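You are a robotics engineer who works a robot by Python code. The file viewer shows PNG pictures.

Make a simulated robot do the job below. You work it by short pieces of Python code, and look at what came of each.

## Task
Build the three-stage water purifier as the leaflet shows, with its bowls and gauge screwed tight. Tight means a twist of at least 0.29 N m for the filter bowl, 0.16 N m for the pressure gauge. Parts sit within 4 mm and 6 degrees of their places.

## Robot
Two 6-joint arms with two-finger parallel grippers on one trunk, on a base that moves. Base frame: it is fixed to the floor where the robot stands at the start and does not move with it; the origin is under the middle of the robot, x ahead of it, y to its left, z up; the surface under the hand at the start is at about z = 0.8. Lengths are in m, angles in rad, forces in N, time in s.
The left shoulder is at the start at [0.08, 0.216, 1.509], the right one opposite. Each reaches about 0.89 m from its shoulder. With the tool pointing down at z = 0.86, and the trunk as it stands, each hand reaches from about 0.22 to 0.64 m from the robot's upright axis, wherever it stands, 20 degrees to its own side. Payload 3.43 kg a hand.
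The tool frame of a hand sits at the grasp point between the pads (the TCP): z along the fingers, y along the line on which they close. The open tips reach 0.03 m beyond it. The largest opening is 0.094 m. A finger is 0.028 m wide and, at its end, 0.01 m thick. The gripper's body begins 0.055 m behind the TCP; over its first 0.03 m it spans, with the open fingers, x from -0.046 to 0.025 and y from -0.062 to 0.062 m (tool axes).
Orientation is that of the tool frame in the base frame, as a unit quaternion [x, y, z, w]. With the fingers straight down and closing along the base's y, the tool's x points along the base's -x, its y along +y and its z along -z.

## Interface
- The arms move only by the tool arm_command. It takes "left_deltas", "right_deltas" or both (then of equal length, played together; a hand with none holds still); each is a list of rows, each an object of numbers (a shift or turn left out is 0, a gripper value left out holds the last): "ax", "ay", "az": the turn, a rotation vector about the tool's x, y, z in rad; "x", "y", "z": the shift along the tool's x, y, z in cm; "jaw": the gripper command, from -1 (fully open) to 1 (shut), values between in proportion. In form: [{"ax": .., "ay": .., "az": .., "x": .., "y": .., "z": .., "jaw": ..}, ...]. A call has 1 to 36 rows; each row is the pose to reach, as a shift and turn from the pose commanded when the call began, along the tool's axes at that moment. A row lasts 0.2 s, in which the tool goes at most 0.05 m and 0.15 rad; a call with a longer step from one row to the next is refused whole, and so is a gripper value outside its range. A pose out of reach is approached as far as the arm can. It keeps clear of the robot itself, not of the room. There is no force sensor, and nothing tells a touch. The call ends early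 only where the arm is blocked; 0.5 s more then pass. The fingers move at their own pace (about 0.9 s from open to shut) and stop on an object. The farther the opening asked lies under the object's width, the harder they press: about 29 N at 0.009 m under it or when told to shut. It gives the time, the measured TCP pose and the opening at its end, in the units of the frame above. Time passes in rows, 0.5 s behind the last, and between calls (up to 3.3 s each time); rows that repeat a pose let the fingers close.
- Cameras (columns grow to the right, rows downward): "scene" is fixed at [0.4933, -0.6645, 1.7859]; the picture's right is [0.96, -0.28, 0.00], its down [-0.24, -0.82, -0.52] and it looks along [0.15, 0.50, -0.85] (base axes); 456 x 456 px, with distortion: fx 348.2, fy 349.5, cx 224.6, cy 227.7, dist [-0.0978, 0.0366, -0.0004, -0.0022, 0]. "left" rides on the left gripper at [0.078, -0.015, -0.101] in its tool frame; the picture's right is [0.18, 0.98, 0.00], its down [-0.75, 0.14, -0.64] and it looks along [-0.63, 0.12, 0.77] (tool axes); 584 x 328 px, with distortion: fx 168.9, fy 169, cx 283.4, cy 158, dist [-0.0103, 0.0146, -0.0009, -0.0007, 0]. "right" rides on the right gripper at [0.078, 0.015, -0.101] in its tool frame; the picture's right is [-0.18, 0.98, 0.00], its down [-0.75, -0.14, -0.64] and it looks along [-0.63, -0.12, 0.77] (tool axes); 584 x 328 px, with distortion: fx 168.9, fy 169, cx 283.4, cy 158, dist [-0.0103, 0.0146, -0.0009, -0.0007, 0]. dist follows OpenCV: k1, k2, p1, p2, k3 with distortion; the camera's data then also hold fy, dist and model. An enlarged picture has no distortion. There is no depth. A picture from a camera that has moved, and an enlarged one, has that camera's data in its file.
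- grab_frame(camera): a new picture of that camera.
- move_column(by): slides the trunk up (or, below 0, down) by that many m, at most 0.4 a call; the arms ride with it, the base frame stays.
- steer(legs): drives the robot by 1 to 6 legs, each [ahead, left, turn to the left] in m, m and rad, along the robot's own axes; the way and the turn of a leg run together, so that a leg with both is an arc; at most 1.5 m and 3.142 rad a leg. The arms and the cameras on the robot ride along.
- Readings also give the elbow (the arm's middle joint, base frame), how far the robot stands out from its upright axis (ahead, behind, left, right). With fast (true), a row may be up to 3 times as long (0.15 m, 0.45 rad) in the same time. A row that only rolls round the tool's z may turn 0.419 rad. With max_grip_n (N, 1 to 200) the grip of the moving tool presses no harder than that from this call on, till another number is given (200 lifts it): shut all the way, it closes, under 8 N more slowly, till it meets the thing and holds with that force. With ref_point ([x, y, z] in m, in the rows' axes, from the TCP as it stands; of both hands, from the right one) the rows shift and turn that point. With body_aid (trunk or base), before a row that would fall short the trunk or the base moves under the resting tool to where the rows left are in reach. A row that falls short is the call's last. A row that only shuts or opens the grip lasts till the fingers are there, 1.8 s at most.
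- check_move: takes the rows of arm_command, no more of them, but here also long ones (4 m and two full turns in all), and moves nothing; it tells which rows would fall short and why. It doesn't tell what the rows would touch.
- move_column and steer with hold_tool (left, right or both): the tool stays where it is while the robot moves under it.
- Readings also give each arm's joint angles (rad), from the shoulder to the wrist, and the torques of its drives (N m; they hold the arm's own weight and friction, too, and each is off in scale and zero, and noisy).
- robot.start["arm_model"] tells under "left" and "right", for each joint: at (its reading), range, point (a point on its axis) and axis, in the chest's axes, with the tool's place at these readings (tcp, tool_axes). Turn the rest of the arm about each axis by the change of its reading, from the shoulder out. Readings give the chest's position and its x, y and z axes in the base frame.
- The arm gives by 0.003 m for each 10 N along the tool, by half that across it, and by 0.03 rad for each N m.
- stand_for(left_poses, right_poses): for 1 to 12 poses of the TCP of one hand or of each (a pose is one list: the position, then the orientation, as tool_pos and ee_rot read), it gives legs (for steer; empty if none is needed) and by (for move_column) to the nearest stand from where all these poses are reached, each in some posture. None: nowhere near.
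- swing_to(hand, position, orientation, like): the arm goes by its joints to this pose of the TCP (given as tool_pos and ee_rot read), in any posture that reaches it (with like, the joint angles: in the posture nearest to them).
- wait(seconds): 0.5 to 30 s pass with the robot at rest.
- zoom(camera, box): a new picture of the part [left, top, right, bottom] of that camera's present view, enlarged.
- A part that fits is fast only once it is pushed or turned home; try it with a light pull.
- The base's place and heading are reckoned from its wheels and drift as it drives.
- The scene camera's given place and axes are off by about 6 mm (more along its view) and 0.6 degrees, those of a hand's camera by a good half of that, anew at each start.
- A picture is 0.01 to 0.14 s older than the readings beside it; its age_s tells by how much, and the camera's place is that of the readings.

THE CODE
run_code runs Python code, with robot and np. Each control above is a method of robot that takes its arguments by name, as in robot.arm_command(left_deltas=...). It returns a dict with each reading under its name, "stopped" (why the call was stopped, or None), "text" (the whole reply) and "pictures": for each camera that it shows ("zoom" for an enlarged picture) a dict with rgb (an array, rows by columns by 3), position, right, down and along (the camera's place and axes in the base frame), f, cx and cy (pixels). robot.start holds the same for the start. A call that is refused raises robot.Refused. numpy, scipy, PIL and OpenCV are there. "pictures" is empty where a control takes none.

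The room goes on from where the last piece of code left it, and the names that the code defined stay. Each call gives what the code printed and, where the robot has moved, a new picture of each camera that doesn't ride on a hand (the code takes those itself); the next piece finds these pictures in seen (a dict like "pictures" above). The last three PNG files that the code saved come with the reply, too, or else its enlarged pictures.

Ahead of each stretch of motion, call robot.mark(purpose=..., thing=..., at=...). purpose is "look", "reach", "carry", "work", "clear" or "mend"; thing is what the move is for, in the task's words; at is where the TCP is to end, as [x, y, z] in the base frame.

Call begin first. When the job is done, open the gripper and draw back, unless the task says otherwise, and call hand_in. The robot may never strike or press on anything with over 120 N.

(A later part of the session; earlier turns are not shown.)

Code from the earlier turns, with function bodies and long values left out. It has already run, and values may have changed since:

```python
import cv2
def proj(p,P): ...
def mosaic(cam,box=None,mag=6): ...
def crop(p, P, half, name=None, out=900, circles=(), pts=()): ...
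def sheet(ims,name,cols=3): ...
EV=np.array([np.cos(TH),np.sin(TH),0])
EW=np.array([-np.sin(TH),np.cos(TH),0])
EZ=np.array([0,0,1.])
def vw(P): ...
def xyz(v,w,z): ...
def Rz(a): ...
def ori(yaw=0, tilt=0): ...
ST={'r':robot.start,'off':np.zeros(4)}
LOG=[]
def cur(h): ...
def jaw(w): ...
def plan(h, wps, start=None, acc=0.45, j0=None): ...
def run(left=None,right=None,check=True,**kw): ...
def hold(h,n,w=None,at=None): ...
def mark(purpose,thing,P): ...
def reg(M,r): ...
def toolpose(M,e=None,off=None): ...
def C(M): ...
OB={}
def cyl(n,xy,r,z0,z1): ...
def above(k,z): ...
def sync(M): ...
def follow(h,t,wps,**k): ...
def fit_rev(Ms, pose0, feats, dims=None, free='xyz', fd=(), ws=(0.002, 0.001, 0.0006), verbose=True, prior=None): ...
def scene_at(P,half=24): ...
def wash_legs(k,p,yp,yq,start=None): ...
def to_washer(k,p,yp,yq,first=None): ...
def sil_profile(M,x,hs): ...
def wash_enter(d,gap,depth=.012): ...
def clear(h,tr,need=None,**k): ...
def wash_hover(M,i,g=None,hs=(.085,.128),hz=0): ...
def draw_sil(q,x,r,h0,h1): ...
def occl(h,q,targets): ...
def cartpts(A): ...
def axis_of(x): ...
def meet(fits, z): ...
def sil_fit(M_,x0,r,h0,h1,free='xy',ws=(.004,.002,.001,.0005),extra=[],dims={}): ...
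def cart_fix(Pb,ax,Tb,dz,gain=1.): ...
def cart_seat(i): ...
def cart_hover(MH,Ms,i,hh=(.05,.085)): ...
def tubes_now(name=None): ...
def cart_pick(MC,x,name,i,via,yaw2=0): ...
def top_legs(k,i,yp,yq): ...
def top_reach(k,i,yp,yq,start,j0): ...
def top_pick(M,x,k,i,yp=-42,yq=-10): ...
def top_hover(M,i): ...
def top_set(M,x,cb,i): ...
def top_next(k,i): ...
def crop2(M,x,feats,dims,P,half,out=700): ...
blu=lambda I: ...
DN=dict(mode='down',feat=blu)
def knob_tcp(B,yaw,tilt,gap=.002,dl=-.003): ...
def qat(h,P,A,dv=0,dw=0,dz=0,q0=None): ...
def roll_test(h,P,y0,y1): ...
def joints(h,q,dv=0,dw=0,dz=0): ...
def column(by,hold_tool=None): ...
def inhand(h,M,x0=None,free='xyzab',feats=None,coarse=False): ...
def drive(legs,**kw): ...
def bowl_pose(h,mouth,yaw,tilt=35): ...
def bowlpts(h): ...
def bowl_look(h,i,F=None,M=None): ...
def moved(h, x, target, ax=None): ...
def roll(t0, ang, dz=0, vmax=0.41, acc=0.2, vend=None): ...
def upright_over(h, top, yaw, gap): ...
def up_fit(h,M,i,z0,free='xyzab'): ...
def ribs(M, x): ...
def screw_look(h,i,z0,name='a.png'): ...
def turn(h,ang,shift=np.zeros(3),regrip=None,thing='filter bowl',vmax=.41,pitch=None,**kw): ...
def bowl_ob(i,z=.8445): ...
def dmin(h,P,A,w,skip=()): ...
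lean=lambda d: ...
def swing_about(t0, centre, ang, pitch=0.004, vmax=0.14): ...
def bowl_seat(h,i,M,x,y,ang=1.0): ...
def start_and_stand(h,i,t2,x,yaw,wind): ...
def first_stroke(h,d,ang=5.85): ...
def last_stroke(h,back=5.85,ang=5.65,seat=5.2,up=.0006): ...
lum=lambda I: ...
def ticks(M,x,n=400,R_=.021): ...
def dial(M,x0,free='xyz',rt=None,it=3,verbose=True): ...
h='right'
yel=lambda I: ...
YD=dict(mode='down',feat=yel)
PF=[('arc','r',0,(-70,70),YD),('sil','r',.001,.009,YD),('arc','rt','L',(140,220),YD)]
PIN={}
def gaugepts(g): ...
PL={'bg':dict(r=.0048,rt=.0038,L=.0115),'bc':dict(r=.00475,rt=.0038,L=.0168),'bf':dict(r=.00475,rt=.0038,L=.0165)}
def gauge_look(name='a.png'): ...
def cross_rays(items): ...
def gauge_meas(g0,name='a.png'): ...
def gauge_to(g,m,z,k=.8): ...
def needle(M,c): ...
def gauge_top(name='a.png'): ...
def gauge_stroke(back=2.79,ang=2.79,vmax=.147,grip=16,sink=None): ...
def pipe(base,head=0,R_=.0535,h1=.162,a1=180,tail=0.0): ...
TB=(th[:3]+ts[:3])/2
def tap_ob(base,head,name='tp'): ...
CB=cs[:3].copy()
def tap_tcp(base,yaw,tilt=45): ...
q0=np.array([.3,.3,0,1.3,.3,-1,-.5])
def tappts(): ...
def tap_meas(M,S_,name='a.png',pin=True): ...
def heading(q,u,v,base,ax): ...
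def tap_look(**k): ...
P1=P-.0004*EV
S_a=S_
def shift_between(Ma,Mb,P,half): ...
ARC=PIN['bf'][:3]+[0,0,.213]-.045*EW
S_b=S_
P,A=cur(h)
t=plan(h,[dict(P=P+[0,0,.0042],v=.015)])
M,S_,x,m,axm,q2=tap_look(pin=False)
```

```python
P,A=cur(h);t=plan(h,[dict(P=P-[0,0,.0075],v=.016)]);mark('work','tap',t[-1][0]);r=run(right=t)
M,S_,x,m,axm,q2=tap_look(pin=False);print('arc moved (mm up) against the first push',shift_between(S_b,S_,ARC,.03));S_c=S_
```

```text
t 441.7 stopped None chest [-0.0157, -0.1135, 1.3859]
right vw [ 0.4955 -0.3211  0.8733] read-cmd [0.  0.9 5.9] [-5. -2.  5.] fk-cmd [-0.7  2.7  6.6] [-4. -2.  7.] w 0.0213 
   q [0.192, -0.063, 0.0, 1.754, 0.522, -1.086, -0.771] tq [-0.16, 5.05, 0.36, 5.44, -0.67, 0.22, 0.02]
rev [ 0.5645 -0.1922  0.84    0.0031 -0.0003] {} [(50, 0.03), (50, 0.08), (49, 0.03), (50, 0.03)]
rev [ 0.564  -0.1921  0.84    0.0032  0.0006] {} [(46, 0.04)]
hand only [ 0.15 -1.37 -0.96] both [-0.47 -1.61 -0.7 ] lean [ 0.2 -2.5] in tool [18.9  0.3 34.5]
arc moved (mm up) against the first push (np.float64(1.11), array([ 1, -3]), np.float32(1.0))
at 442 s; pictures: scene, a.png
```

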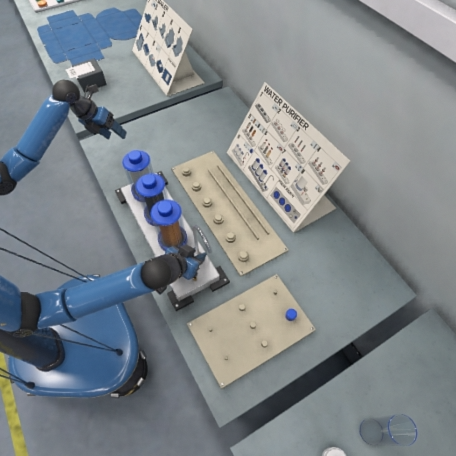

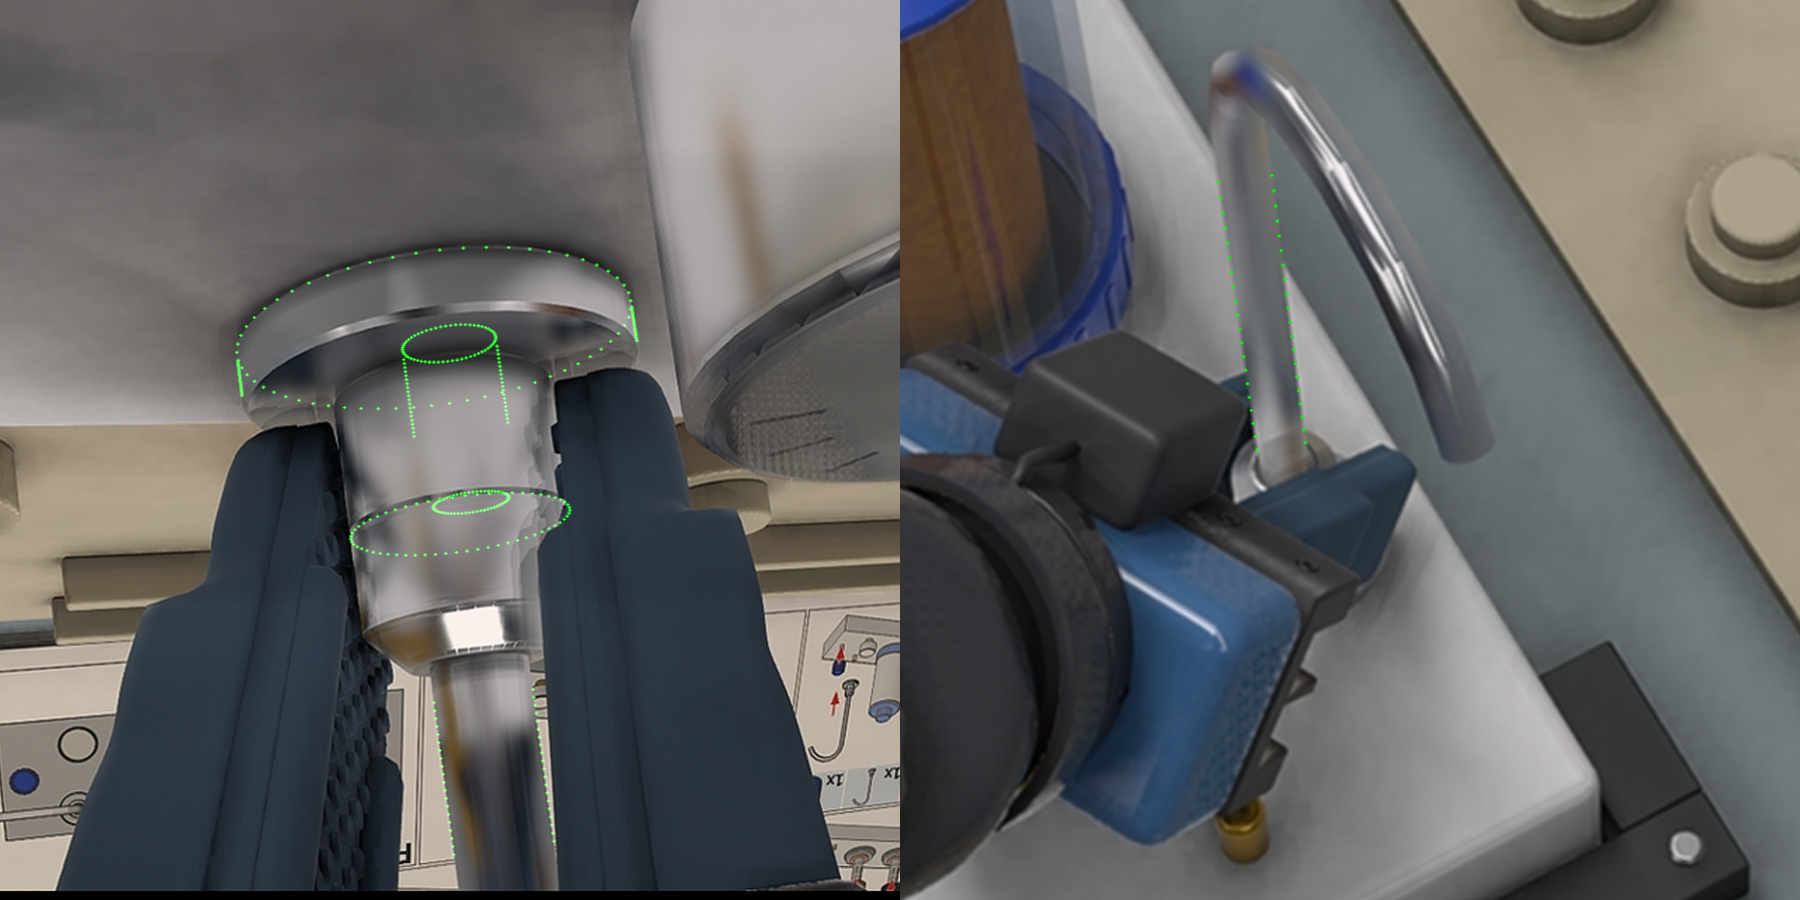

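```python
P,A=cur(h);t=plan(h,[dict(P=P+[0,0,.008],v=.018)]);mark('work','tap',t[-1][0]);r=run(right=t)
M,S_,x,m,axm,q2=tap_look(pin=False);print('arc moved (mm up) against the first push',shift_between(S_b,S_,ARC,.03))
```

```text
t 442.6 stopped None chest [-0.0119, -0.116, 1.3855]
right vw [ 0.4955 -0.3211  0.8813] read-cmd [ 0.1  1.  -2. ] [-6.  3.  9.] fk-cmd [ 0.4  0.7 -1.6] [-7.  3.  9.] w 0.0213 
   q [0.19, -0.066, 0.0, 1.763, 0.517, -1.093, -0.766] tq [-0.09, 10.87, 0.42, 12.69, 0.65, 1.16, 0.14]
rev [ 0.5628 -0.192   0.8415 -0.0001  0.0015] {} [(50, 0.02), (50, 0.09), (49, 0.03), (50, 0.02)]
rev [ 0.5639 -0.1921  0.8415 -0.0001  0.0014] {} [(50, 0.03)]
hand only [-1.46 -0.8   0.49] both [ 0.02 -0.23 -0.15] lean [ 1.3 -0.3] in tool [18.9  0.2 34.5]
arc moved (mm up) against the first push (np.float64(1.11), array([ 1, -3]), np.float32(1.0))
at 443 s; pictures: scene, a.png
```

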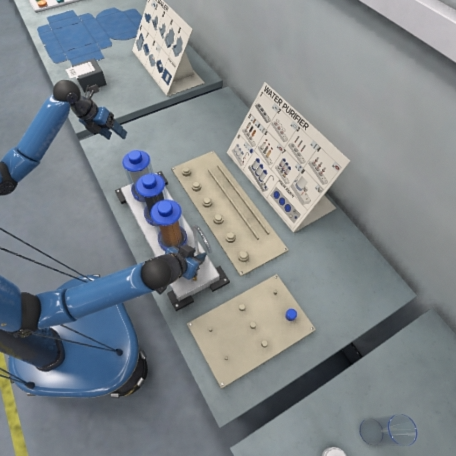

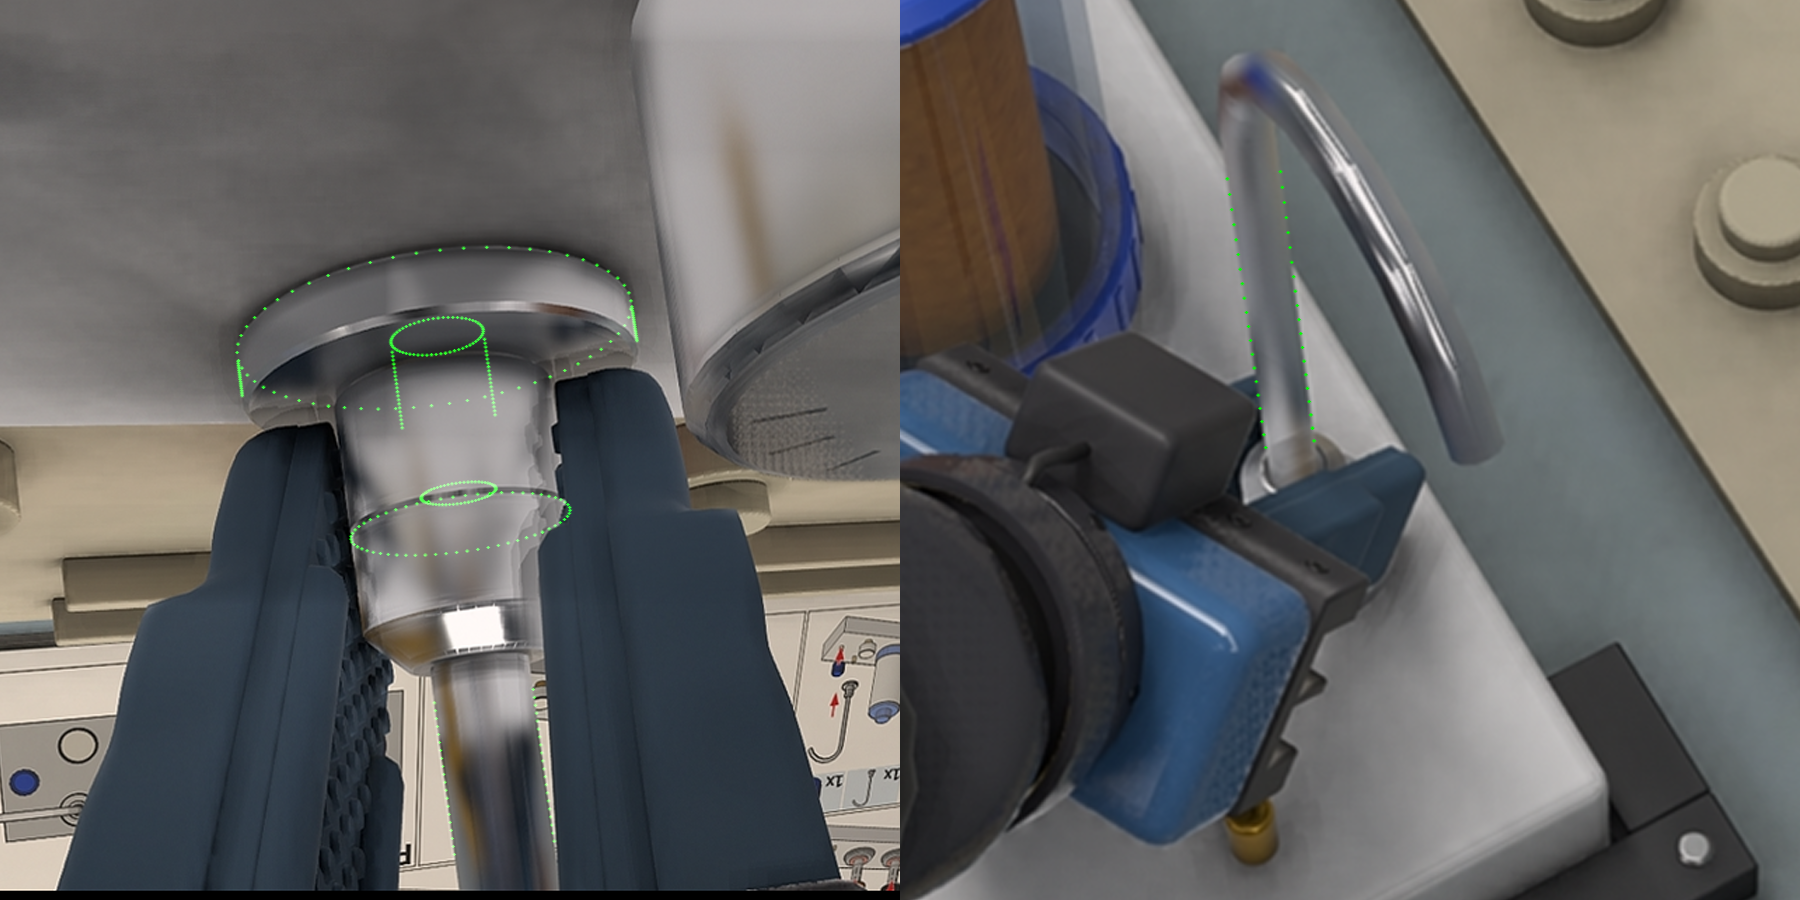

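```python
for r_,cmd,off in LOG:
    for h_ in('left','right'):
        w_=r_[h_+'_gripper_width'];P=vw(Rz(off[3])@np.array(r_[h_+'_tool_pos'])+off[:3])
        if r_['t']<190 and abs(P[0]-.467)<.03 and min(abs(P[1]-w) for w in(.002,-.108,-.218))<.02 and (.054<w_<.06 or .021<w_<.026):
            print(r_['t'],h_,w_,P,'read-cmd z %.1f'%((r_[h_+'_tool_pos'][2]-cmd[h_][0][2])*1e3),'cmd z %.4f'%cmd[h_][0][2],'tq',r_[h_+'_joint torques'][1],r_[h_+'_joint torques'][3],'q',r_[h_+'_joint angles'][1],r_[h_+'_joint angles'][3])
```

```text
40.1 right 0.024 [ 0.4671 -0.0001  1.0117] read-cmd z -0.3 cmd z 1.0119 tq 11.07 8.95 q 0.182 1.667
41.6 right 0.024 [0.4682 0.0027 0.9887] read-cmd z 1.2 cmd z 0.9874 tq 10.89 7.92 q 0.182 1.592
42.3 right 0.024 [0.4699 0.0032 0.9876] read-cmd z -3.4 cmd z 0.9909 tq 14.49 11.19 q 0.18 1.597
52.9 right 0.024 [ 0.4676 -0.1095  1.0114] read-cmd z -0.6 cmd z 1.0119 tq 7.52 8.92 q -0.026 1.918
54.2 right 0.024 [ 0.468  -0.1076  0.9864] read-cmd z -0.8 cmd z 0.9871 tq 7.64 9.03 q -0.033 1.848
54.9 right 0.024 [ 0.4677 -0.1077  0.9864] read-cmd z -4.8 cmd z 0.9911 tq 11.65 12.19 q -0.035 1.852
64.8 right 0.024 [ 0.4683 -0.2193  1.0116] read-cmd z -0.4 cmd z 1.0119 tq 5.21 8.66 q -0.176 2.066
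66.1 right 0.024 [ 0.467  -0.2165  0.9879] read-cmd z 1.0 cmd z 0.9868 tq 4.3 8.48 q -0.19 2.004
66.9 right 0.024 [ 0.467  -0.2165  0.9879] read-cmd z -3.0 cmd z 0.9908 tq 7.54 11.17 q -0.192 2.005
89.6 right 0.0237 [ 0.4568 -0.2233  0.9932] read-cmd z 3.0 cmd z 0.9901 tq -0.94 6.48 q -0.504 2.051
90.6 right 0.0237 [ 0.4568 -0.2229  0.9972] read-cmd z 2.2 cmd z 0.9949 tq 0.35 9.08 q -0.504 2.066
92.4 right 0.0237 [ 0.4551 -0.2238  0.9932] read-cmd z 2.5 cmd z 0.9906 tq -0.11 8.37 q -0.504 2.051
93.1 right 0.0237 [ 0.4551 -0.2238  0.9933] read-cmd z -1.4 cmd z 0.9946 tq 1.03 12.42 q -0.506 2.058
131.2 left 0.0594 [0.4724 0.0012 1.1135] read-cmd z 2.1 cmd z 1.1113 tq 8.83 5.96 q -0.101 2.32
132.7 left 0.0594 [0.4669 0.0016 1.0937] read-cmd z 2.3 cmd z 1.0913 tq 7.0 5.6 q -0.147 2.293
134.6 left 0.0594 [0.4676 0.0019 0.972 ] read-cmd z 2.6 cmd z 0.9693 tq 6.08 5.67 q -0.15 2.288
135.1 left 0.0594 [0.4668 0.0022 0.9706] read-cmd z 3.2 cmd z 0.9673 tq 3.71 4.29 q -0.154 2.29
135.8 left 0.0594 [0.4674 0.0018 0.9736] read-cmd z 2.2 cmd z 0.9713 tq 8.06 5.46 q -0.15 2.292
149.6 left 0.059 [ 0.4667 -0.1048  1.1123] read-cmd z 1.9 cmd z 1.1103 tq 10.73 6.6 q -0.033 2.213
150.7 left 0.059 [ 0.469  -0.1079  1.0945] read-cmd z 1.1 cmd z 1.0933 tq 10.79 6.55 q -0.04 2.164
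152.8 left 0.059 [ 0.4687 -0.1088  0.9722] read-cmd z 2.8 cmd z 0.9693 tq 7.51 5.39 q -0.044 2.166
165.7 left 0.0596 [ 0.4668 -0.2187  1.1146] read-cmd z 2.2 cmd z 1.1123 tq 15.93 6.56 q 0.195 1.962
167.1 left 0.0596 [ 0.4657 -0.2155  1.0923] read-cmd z 0.9 cmd z 1.0913 tq 15.2 6.52 q 0.166 1.929
168.1 left 0.0594 [ 0.4664 -0.2171  1.0909] read-cmd z 3.5 cmd z 1.0873 tq 16.41 6.21 q 0.169 1.916
170.1 left 0.0594 [ 0.4654 -0.2185  0.9722] read-cmd z 4.3 cmd z 0.9678 tq 14.45 6.15 q 0.169 1.916
at 443 s; pictures: none, as the robot has not moved
```

```python
tap_ob(PIN['bf'][:3],0);OB.pop('bf',None);CG=np.array([.006,0,.0228])
def cap_tcp(base,yaw,tilt=35): A=ori(yaw,tilt);return np.array(base)+[0,0,.015]-A@CG,A
for y in(0,10,15,20,30,45):
    P,A=cap_tcp(PIN['bc'][:3],y);print(y,[dmin('right',P+[0,0,z],A,w_,skip=['bc','manifold']) for z,w_ in((0,.04),(.03,.03))],qat('right',P,A,q0=q0)[0].round(2))
GP,AP=cap_tcp(CB,-20);hov=GP-.05*AP[:,2];print(qat('right',GP,AP,q0=q0))
P,A=cur(h);cyl('tappeg',TB,.005,.81,.83)
t=[(P-[0,0,.002],A,1.)];t+=hold(h,1,w=.04,at=t[-1])
t+=follow(h,t,[dict(P=P-.055*A[:,2],v=.12,b=.02),dict(P=xyz(.47,-.47,.93),A=ori(8,42),v=.22,b=.06,w=.05),dict(P=hov-.03*AP[:,2],A=AP,v=.22,b=.03),dict(P=hov,v=.12)])
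qs=clear(h,t[2:],top=6,need=1)
```

```text
0 [(np.float64(0.0074116177890692116), 'gaugeP', np.str_('finger')), (np.float64(0.025976671078685416), 'gaugeP', np.str_('finger'))] [ 0.15 -0.14  0.    1.91  0.09 -1.16 -0.16]
10 [(np.float64(0.009238232393764572), 'gaugeP', np.str_('finger')), (np.float64(0.02467878746562363), 'gaugeP', np.str_('finger'))] [ 0.22 -0.13  0.    1.89  0.24 -1.2  -0.41]
15 [(np.float64(0.010783903157276637), 'gaugeP', np.str_('finger')), (np.float64(0.024270869484914977), 'gaugeP', np.str_('finger'))] [ 0.25 -0.11  0.    1.88  0.3  -1.23 -0.53]
20 [(np.float64(0.012398339106228774), 'gaugeP', np.str_('finger')), (np.float64(0.024145194174966363), 'gaugeP', np.str_('finger'))] [ 0.28 -0.1   0.    1.86  0.36 -1.27 -0.65]
30 [(np.float64(0.013980574958528846), 'gaugeP', np.str_('finger')), (np.float64(0.023924977437796077), 'gaugeP', np.str_('finger'))] [ 0.33 -0.06  0.    1.82  0.46 -1.35 -0.86]
45 [(np.float64(0.015731131901689736), 'gaugeP', np.str_('finger')), (np.float64(0.024546255460593337), 'gaugeP', np.str_('finger'))] [ 0.38  0.02  0.    1.74  0.56 -1.5  -1.13]
(array([ 0.4292,  0.6299,  0.    ,  0.7394,  0.0668, -0.761 , -0.1139]), np.float64(7.875686903574064e-08))
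right 13 rows; ik err 0.0000 q4min 1.13 q6max 1.27 q7 -0.77 -0.1 ['tpcollar:8mm finger@0', 'tpflange:8mm finger@0', 'gaugeP:13mm finger@0', 'tppipe:14mm finger@1', 'manifold:15mm finger@0', 'bowl3:28mm finger@0']
at 443 s; pictures: none, as the robot has not moved
```

```python
mark('clear','tap',t[4][0]);mark('reach','blue cap',hov);r=run(right=t)
MC=reg(mosaic('right',[200,20,370,175]),r);ST_=scene_at(PIN['bf'][:3]+[0,0,.1]-.03*EW,45)
CD2=dict(r=.0149,rt=.0117,L=.0248,hs=.0218)
CF=[('arc','r',0,(-70,70),DN),('sil','r',.002,.02,DN),('arc','rt','L',(140,220),DN),('arc','rt','L',(-70,70))]
ch,D=fit_rev([MC],CB,[CF[0],CF[2]],CD2,'xyz',ws=(.004,.002),verbose=False,prior=lambda z,D:(z[:3]-CB)*1e3*.3)
ch,D=fit_rev([MC],ch,CF,CD2,'xyz',fd=('rt','L'),ws=(.0015,.001,.0006));print(vw(ch[:3]-CB)*1e3)
q2=crop(ST_,PIN['bf'][:3]+[0,0,.1]-.035*EW,.085,out=900,pts=[PIN['bf'][:3]+[0,0,.1837]-.087*EW])
sheet([crop2(MC,ch,CF,D,CB+[0,0,.012],.035,900),q2],'a.png',2)
```

```text
t 446.3 stopped None chest [-0.0126, -0.115, 1.3848]
right vw [ 0.6217 -0.5811  0.8876] read-cmd [ 3.9 -1.   1.2] [-3.  5.  3.] fk-cmd [ 3.  -1.1  1. ] [-4.  4.  3.] w 0.0501 
   q [0.433, 0.49, 0.0, 1.115, 0.054, -1.0, -0.103] tq [-1.37, 16.21, 0.39, 9.57, 0.04, 0.55, -0.01]
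rev [ 0.769  -0.4308  0.8115  0.      0.    ] {'rt': 0.01194, 'L': 0.02527} [(50, 0.05), (50, 0.02), (50, 0.0), (50, 0.08)]
[-3.7918  1.0673  1.9824]
at 446 s; pictures: scene, a.png
```

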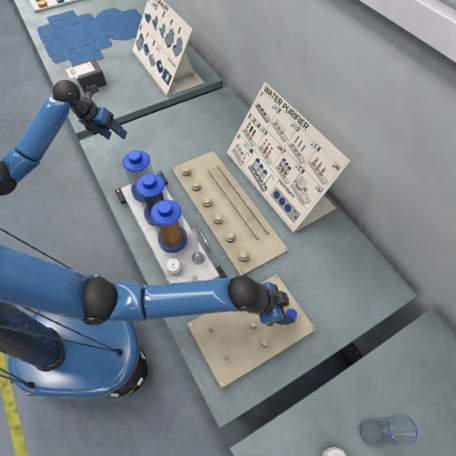

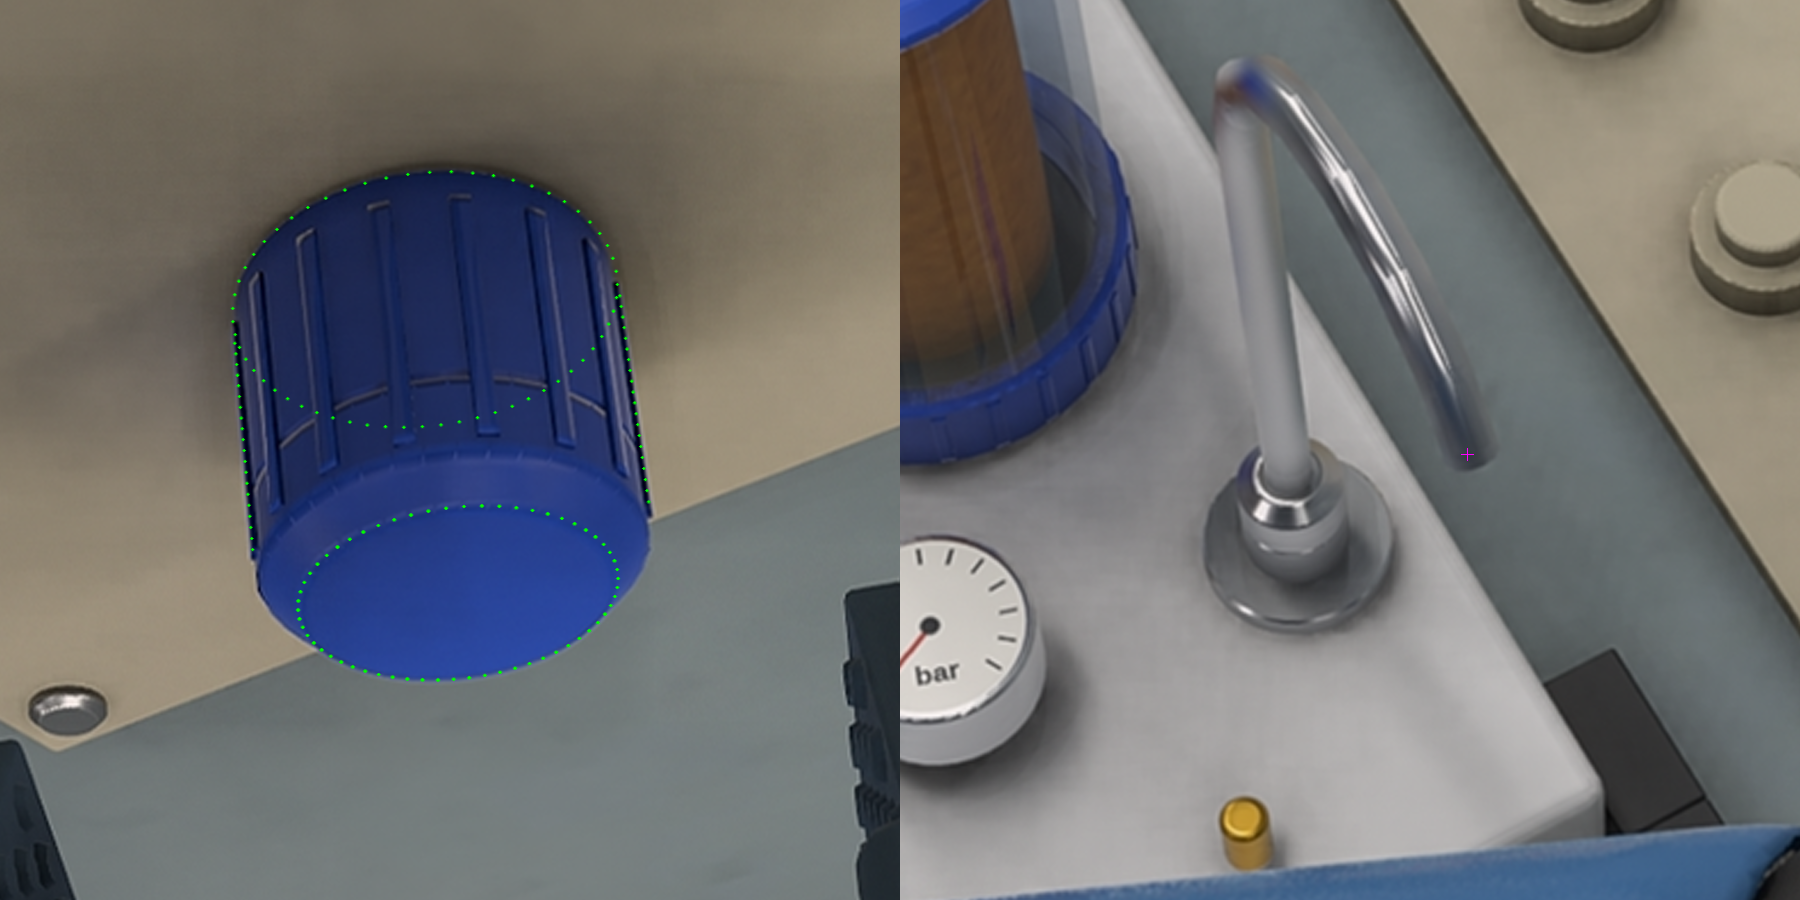

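```python
CF=[('arc','rb',0,(-70,70),DN),('sil','r',.003,.02,DN),('arc','rt','L',(140,220),DN),('arc','rt','L',(-70,70))]
ch,CD2=fit_rev([MC],np.r_[ch[:2]+.004*EV[:2],.8088],CF,dict(CD2,rb=.015,r=.0153,rt=.0122,L=.026),'xy',fd=('r','rt','L'),ws=(.003,.0015,.001,.0006));print(vw(ch[:3]-CB)*1e3)
Pt,At=toolpose(MC);Pc,A=cur(h);G=Pc+(ch[:3]+[0,0,.0155]-At@CG)-Pt;print(vw(G-Pc)*1e3)
t=plan(h,[dict(P=G-.015*A[:,2],v=.08,b=.01),dict(P=G,v=.045)]);clear(h,t,need=-3,skip=['cap']);t+=hold(h,1,at=t[-1])+hold(h,1,w=0,at=t[-1])
mark('reach','blue cap',G);r=run(right=t,max_grip_n=200)
M=reg(mosaic('right',[200,20,370,175]),r);Pt,At=toolpose(M);CBT=At.T@(ch[:3]-Pt);CAX=At.T@EZ
cg,_=fit_rev([M],ch,[CF[0],CF[2],CF[3]],CD2,'xyz',ws=(.002,.001,.0006));print(CBT*1e3,At.T@(cg[:3]-Pt)*1e3)
sheet([crop2(M,cg,CF,CD2,CB+[0,0,.012],.035,800)],'a.png',1)
```

```text
rev [ 0.7722 -0.4316  0.8088  0.      0.    ] {'r': 0.01522, 'rt': 0.0122, 'L': 0.02602} [(50, 0.02), (50, 0.02), (50, 0.0), (50, 0.09)]
[-0.8745 -0.3385 -0.7   ]
[ 23.9512  -8.8689 -41.8326]
right 5 rows; ik err 0.0000 q4min 0.76 q6max 0.97 q7 -0.11 -0.1 ['board1:3mm finger@4', 'table:7mm finger@4', 'hold1:43mm camera@4', 'hold2:43mm camera@4']
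t 448.6 stopped None chest [-0.0128, -0.115, 1.3848]
right vw [ 0.6457 -0.59    0.8457] read-cmd [4.3 0.9 0.7] [-4.  3.  5.] fk-cmd [2.9 0.9 1.4] [-4.  3.  3.] w 0.0287 
   q [0.426, 0.627, 0.0, 0.747, 0.061, -0.768, -0.112] tq [-1.09, 18.6, 0.5, 8.72, 0.13, 0.59, -0.04]
rev [ 0.7727 -0.4294  0.8099  0.      0.    ] {} [(50, 0.04), (50, 0.01), (50, 0.11)]
[14.892  -1.9884 35.87  ] [14.067   0.1871 35.1327]
at 449 s; pictures: scene, a.png
```

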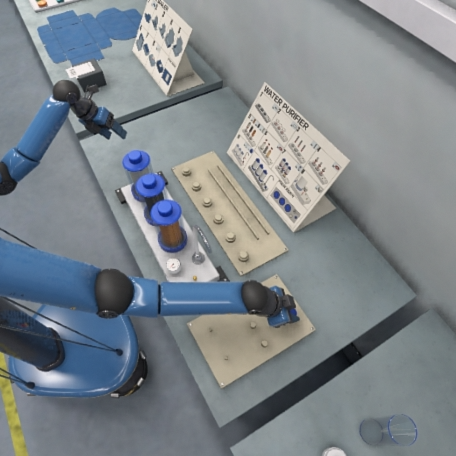

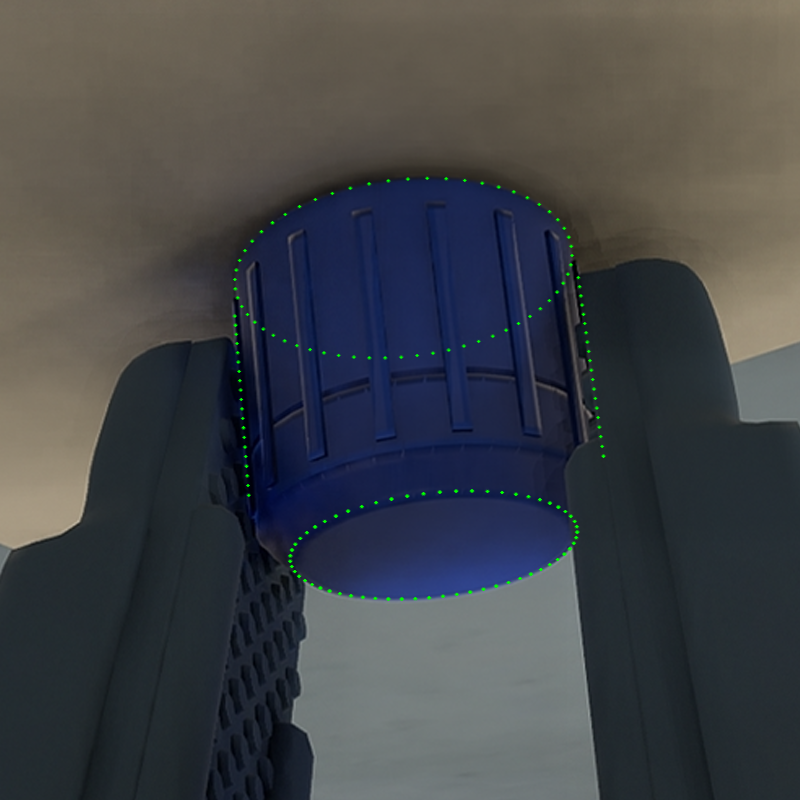

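```python
CBT=At.T@(cg[:3]-Pt);OB.pop('cap',None);a=np.linspace(0,6.28,24);cappts=CBT+np.vstack([np.c_[.0153*np.cos(a),.0153*np.sin(a),z+0*a] for z in(0,.025)])@At
P,A=cur(h);AH=Rz(np.radians(32))@A;H=above(PIN['bc'],.841+.0168+.007)-AH@CBT-np.array([.0005,.001,.0005])
t=plan(h,[dict(P=P+[0,0,.04],v=.07,b=.012),dict(P=above(P*.8+H*.2,H[2]+.008),A=Rz(np.radians(6))@A,v=.18,b=.03),dict(P=above(H,H[2]+.01)-.05*EW+.005*EV,A=AH,v=.2,b=.04),dict(P=above(H,H[2]+.01),v=.15,b=.01),dict(P=H,v=.06)],acc=.4)
qs=clear(h,[(p,a_,jaw(.029)) for p,a_,_ in t],held=cappts,skip=['board1','table'],top=6)
mark('carry','blue cap',H);r=run(right=t)
M=reg(mosaic('right',[200,20,370,175]),r);Pt,At=toolpose(M);S_=scene_at(Pt+At@CBT,22)
sheet([crop(M,Pt+At@CBT,.04,out=900),crop(S_,Pt+At@CBT+[0,0,.01],.045,out=900)],'a.png',2)
```

```text
right 15 rows; ik err 0.0000 q4min 0.81 q6max 1.34 q7 -0.55 -0.1 ['bc:11mm held@14', 'gaugeP:22mm finger@14', 'manifold:24mm held@14', 'tpcollar:28mm finger@14', 'tparc11:31mm body@8', 'tppipe:33mm finger@14']
t 452.0 stopped None chest [-0.0127, -0.115, 1.3848]
right vw [ 0.4576 -0.3704  0.9011] read-cmd [1.6 1.  0.6] [-6.  6.  4.] fk-cmd [1.8 0.1 0.3] [-5.  6.  2.] w 0.0287 
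   q [0.23, -0.11, 0.0, 1.951, 0.253, -1.292, -0.443] tq [-1.54, 6.53, 0.43, 9.48, 0.27, 0.57, 0.0]
at 452 s; pictures: scene, a.png
```

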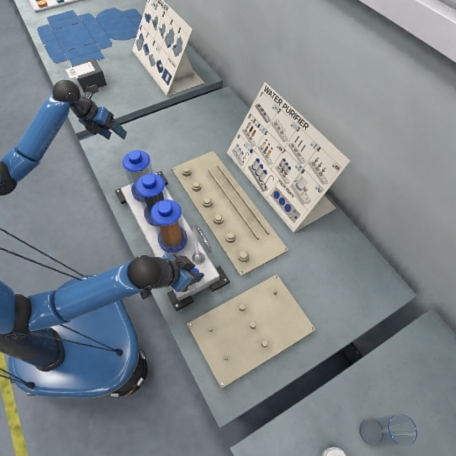

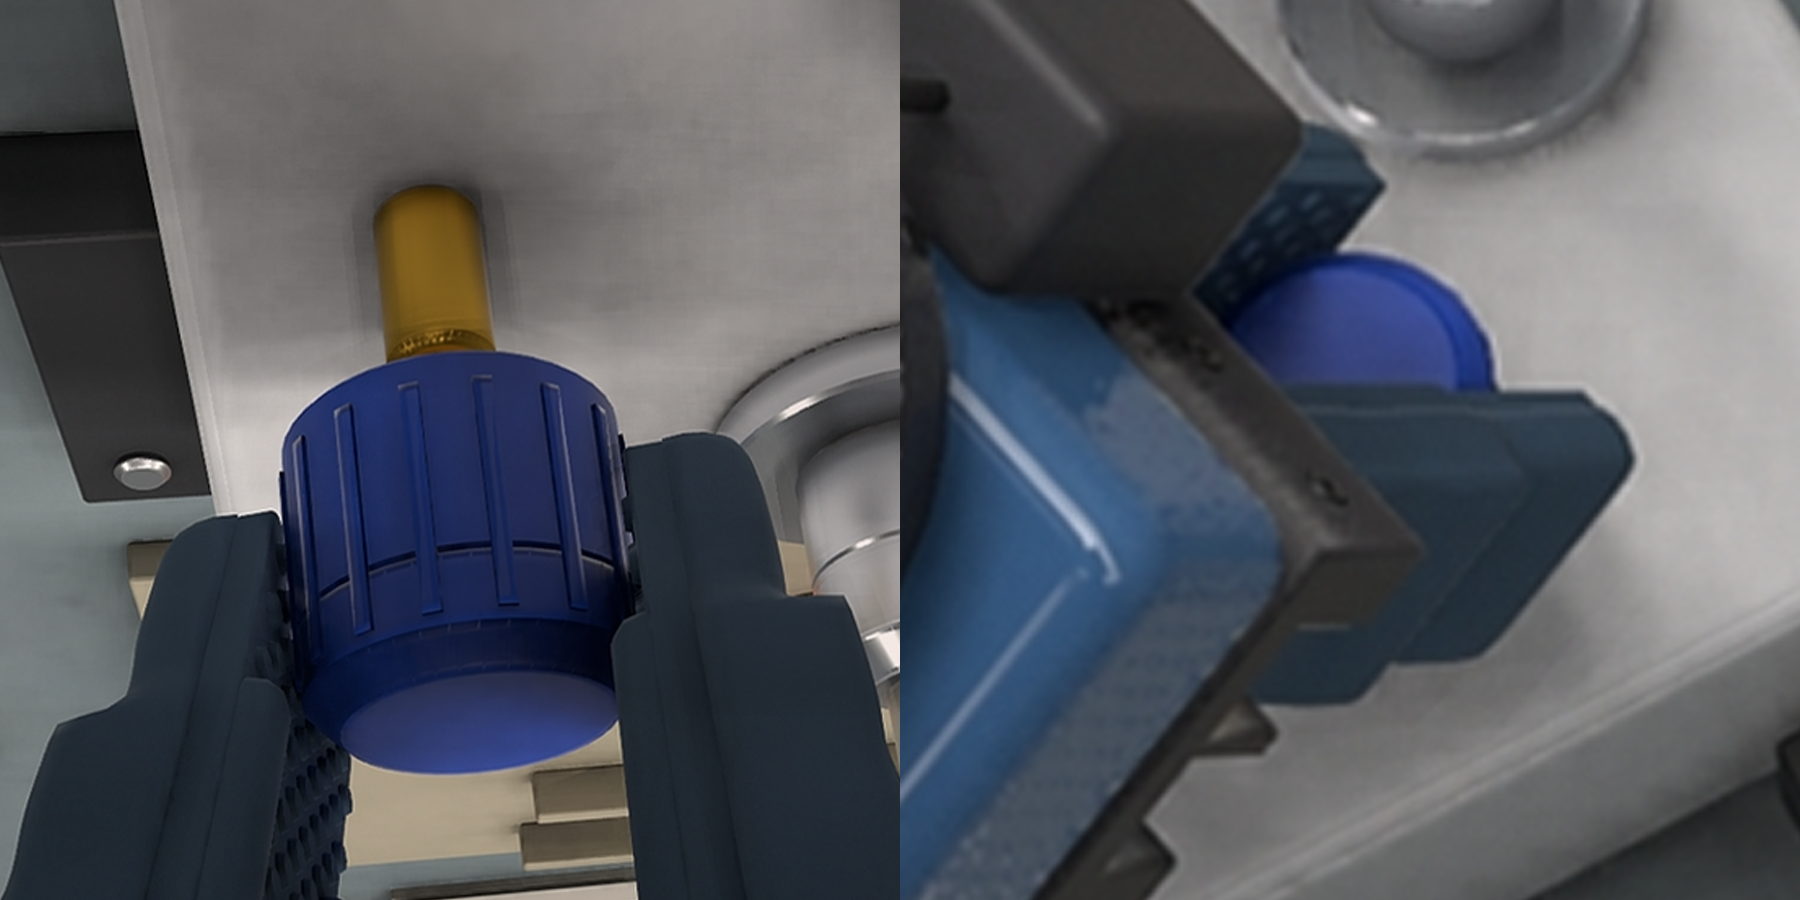

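```python
def cap_meas(M,S_,pin=True,name='a.png'):
    Pt,At=toolpose(M);x,_=fit_rev([M],Pt+At@CBT,[CF[0],CF[2],CF[3]],CD2,'xyz',ws=(.002,.001,.0006))
    x2,_=fit_rev([M],x,[CF[0],CF[2],CF[3]],CD2,'xyzab',ws=(.001,.0005),verbose=False)
    p,_=fit_rev([M],PIN['bc'],[PF[0],('sil','r',.001,.006,YD)],PL['bc'],'xy',ws=(.003,.0015,.0008,.0005)) if pin else (PIN['bc'],0)
    top=x[:3]+[0,0,.026];h0=top-p[:3]+PIN['bc'][:3]
    SF=[('arc',.0119,0,(95,200)),('arc',.0149,-.003,(100,160),DN)]
    y,_=fit_rev([S_],h0,SF,{},'xy',ws=(.0012,.0008,.0005))
    m=cross_rays([(C(S_)['position'],y[:3],PIN['bc'][:3]),(C(M)['position'],top,p[:3])])-[0,0,.026]
    print('hand only',(vw(x[:3]-p[:3])*1e3).round(2),'both',(vw(m)*1e3).round(2),'lean',(vw(axis_of(x2))[:2]*1e3).round(1),'in tool',(At.T@(x[:3]-Pt)*1e3).round(1))
    q=crop2(M,x,CF,CD2,x[:3]+[0,0,.004],.04,800);q['im']=np.maximum(q['im'],crop2(M,p,PF,PL['bc'],x[:3]+[0,0,.004],.04,800)['im'])
    sheet([q,crop2(S_,y,SF,{},y[:3],.03,800)],name,2);return x,m,y
def cap_look(**k):
    M=reg(mosaic('right',[200,20,370,175]),ST['r']);Pt,At=toolpose(M);S_=scene_at(Pt+At@CBT,22);return (M,S_)+cap_meas(M,S_,**k)
x,m,y=cap_meas(M,S_)
```

```text
rev [ 0.5384 -0.2539  0.8641  0.      0.    ] {} [(50, 0.05), (50, 0.02), (50, 0.16)]
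rev [ 0.537  -0.2542  0.841   0.      0.    ] {} [(50, 0.05), (50, 0.02)]
rev [ 0.5379 -0.2534  0.8901  0.      0.    ] {} [(50, 0.11), (50, 0.06)]
miss mm [np.float64(0.13), np.float64(0.13)]
hand only [ 1.43  0.04 23.09] both [ 0.52 -0.17 23.39] lean [3.5 6. ] in tool [13.8  0.1 35.6]
at 452 s; pictures: a.png
```

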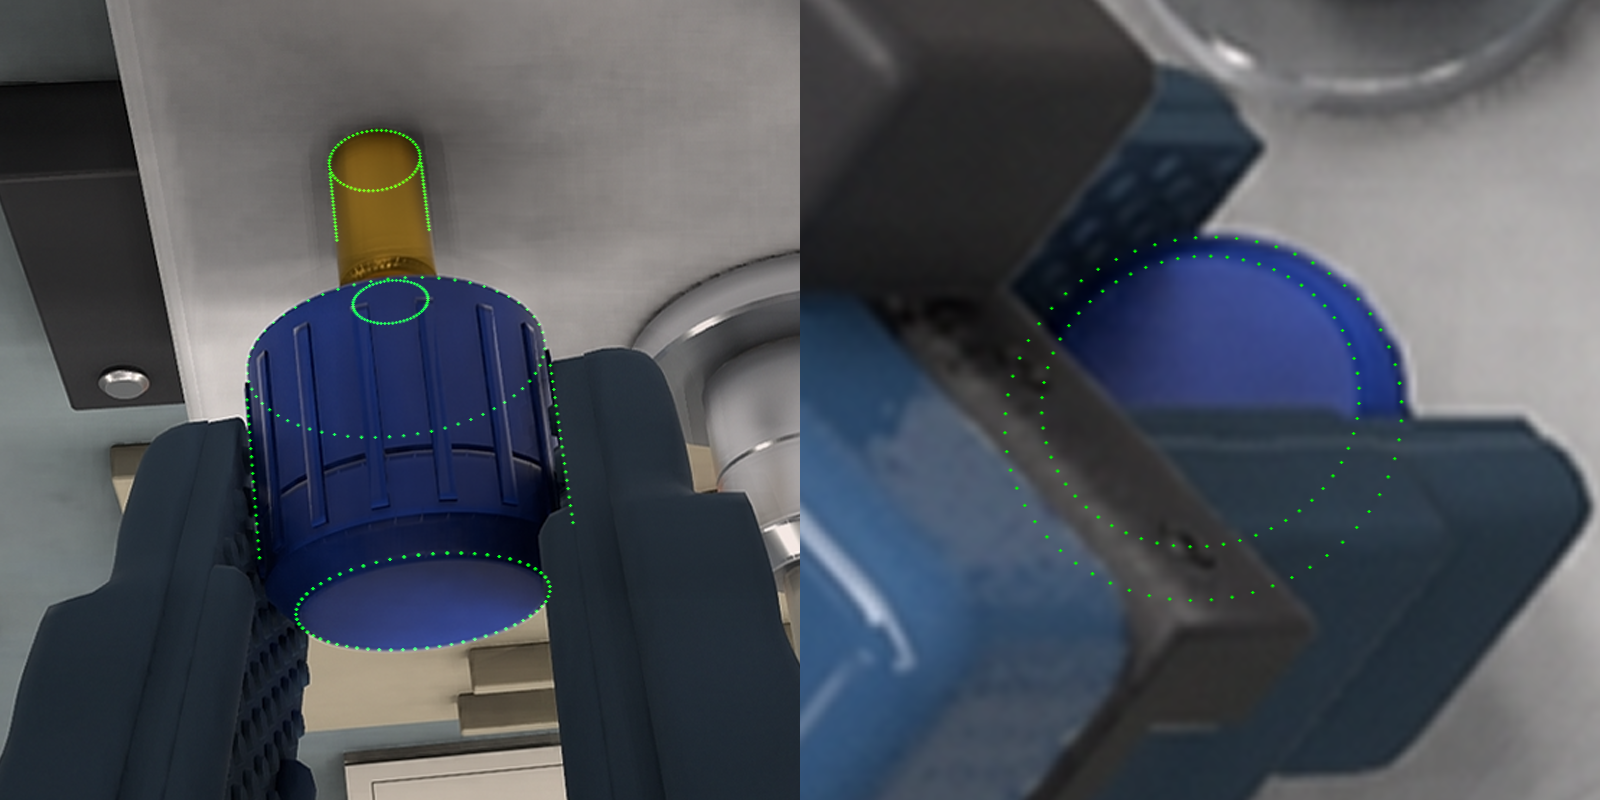

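```python
P,A=cur(h);P1=P-.0005*EV+.0001*EW;t=plan(h,[dict(P=P1-[0,0,.003],v=.02,b=.002),dict(P=P1-[0,0,.0108],v=.016)]);mark('carry','blue cap',t[-1][0]);r=run(right=t)
M,S_,x,m,y=cap_look()
```

```text
t 453.0 stopped None chest [-0.0131, -0.1149, 1.3849]
right vw [ 0.4571 -0.3703  0.8903] read-cmd [0.9 1.  3.2] [-4.  6.  4.] fk-cmd [1.5 0.5 2.2] [-5.  6.  2.] w 0.0287 
   q [0.229, -0.115, 0.0, 1.927, 0.255, -1.264, -0.45] tq [-1.17, 5.36, 0.37, 7.26, 0.19, 0.36, -0.08]
rev [ 0.5378 -0.2535  0.8549  0.      0.    ] {} [(50, 0.05), (50, 0.01), (50, 0.19)]
rev [ 0.5353 -0.2548  0.841   0.      0.    ] {} [(50, 0.07), (49, 0.05)]
rev [ 0.5405 -0.2521  0.8809  0.      0.    ] {} [(50, 0.07), (7, 0.37)]
miss mm [np.float64(0.1), np.float64(0.1)]
hand only [ 2.7   0.74 13.94] both [ 3.45  0.72 13.61] lean [3.5 5.4] in tool [13.8  0.1 35.5]
at 453 s; pictures: scene, a.png
```

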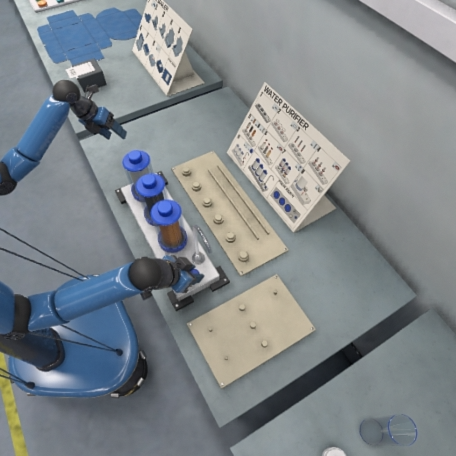

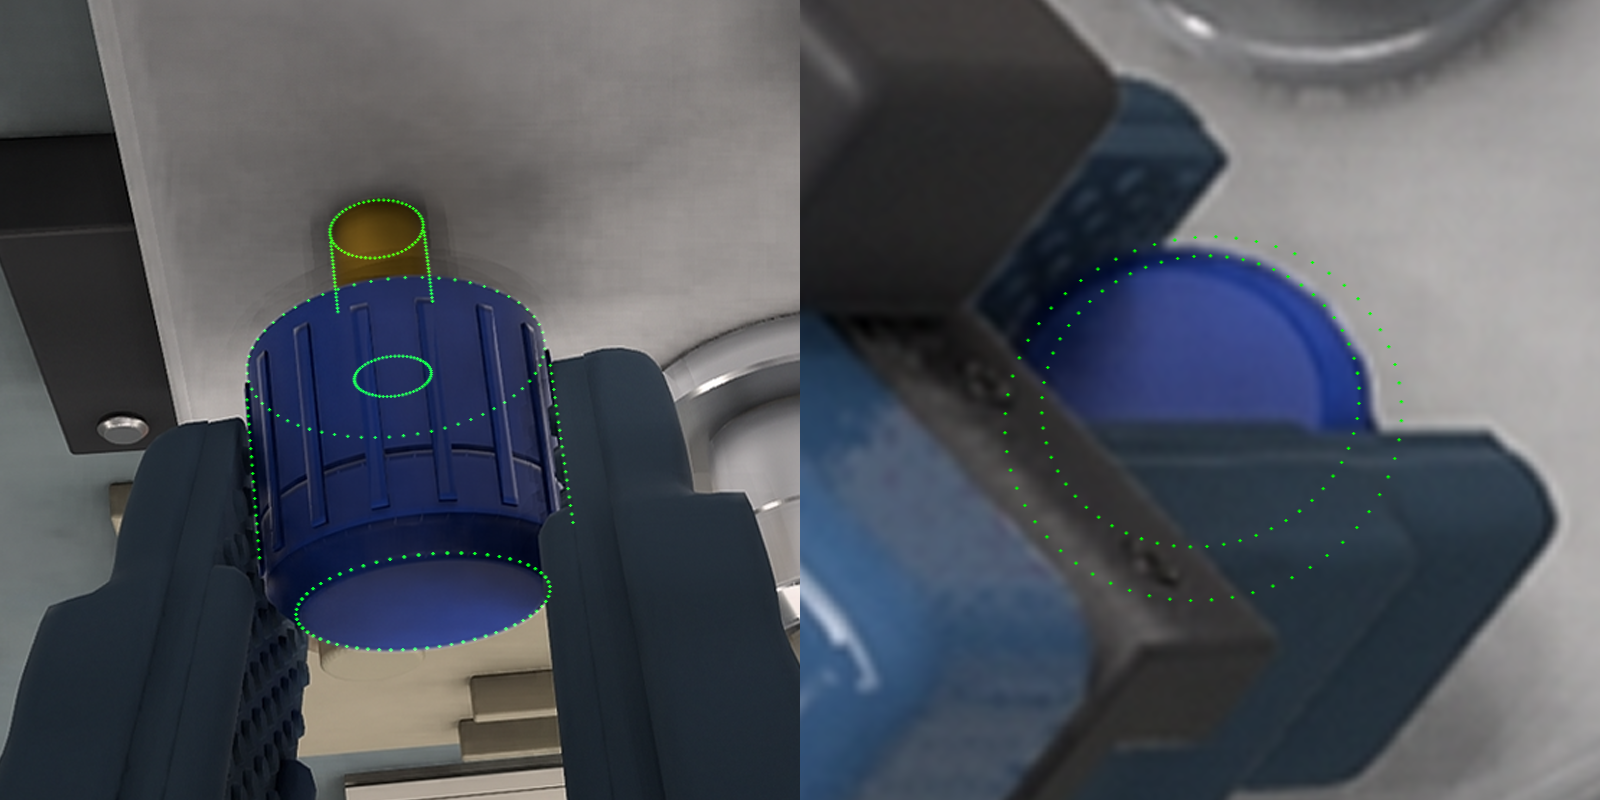

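```python
def cap_meas(M,S_,pin=True,name='a.png'):
    Pt,At=toolpose(M);x,_=fit_rev([M],Pt+At@CBT,[CF[0],CF[2],CF[3]],CD2,'xyz',ws=(.002,.001,.0006),verbose=False)
    x2,_=fit_rev([M],x,[CF[0],CF[2],CF[3]],CD2,'xyzab',ws=(.001,.0005),verbose=False)
    p,_=fit_rev([M],PIN['bc'],[PF[0],('sil','r',.001,.005,YD)],PL['bc'],'xy',ws=(.003,.0015,.0008,.0005)) if pin else (PIN['bc'],0)
    top=x[:3]+[0,0,.026];SF=[('arc',.0119,0,(95,200)),('arc',.0149,-.003,(100,160),DN)]
    y,_=fit_rev([S_],np.r_[PIN['bc'][:2],top[2]],[('arc',.0151,-.003,(100,175),DN)],{},'xy',ws=(.003,.002,.001),verbose=False)
    y,_=fit_rev([S_],y,SF,{},'xy',ws=(.0008,.0005))
    m=cross_rays([(C(S_)['position'],y[:3],PIN['bc'][:3]),(C(M)['position'],top,p[:3])])-[0,0,.026]
    print('hand only',(vw(x[:3]-p[:3])*1e3).round(2),'both',(vw(m)*1e3).round(2),'lean',(vw(axis_of(x2))[:2]*1e3).round(1),'in tool',(At.T@(x[:3]-Pt)*1e3).round(1))
    q=crop2(M,x,CF,CD2,x[:3]+[0,0,.004],.04,800);q['im']=np.maximum(q['im'],crop2(M,p,PF,PL['bc'],x[:3]+[0,0,.004],.04,800)['im'])
    sheet([q,crop2(S_,y,SF,{},y[:3],.03,800)],name,2);return x,m,y
x,m,y=cap_meas(M,S_)
```

```text
rev [ 0.5353 -0.2548  0.841   0.      0.    ] {} [(50, 0.08), (50, 0.05)]
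rev [ 0.5377 -0.2525  0.8809  0.      0.    ] {} [(50, 0.13), (50, 0.05)]
miss mm [np.float64(0.08), np.float64(0.08)]
hand only [ 2.7   0.74 13.94] both [ 0.47  0.46 14.78] lean [3.5 5.4] in tool [13.8  0.1 35.5]
at 453 s; pictures: a.png
```

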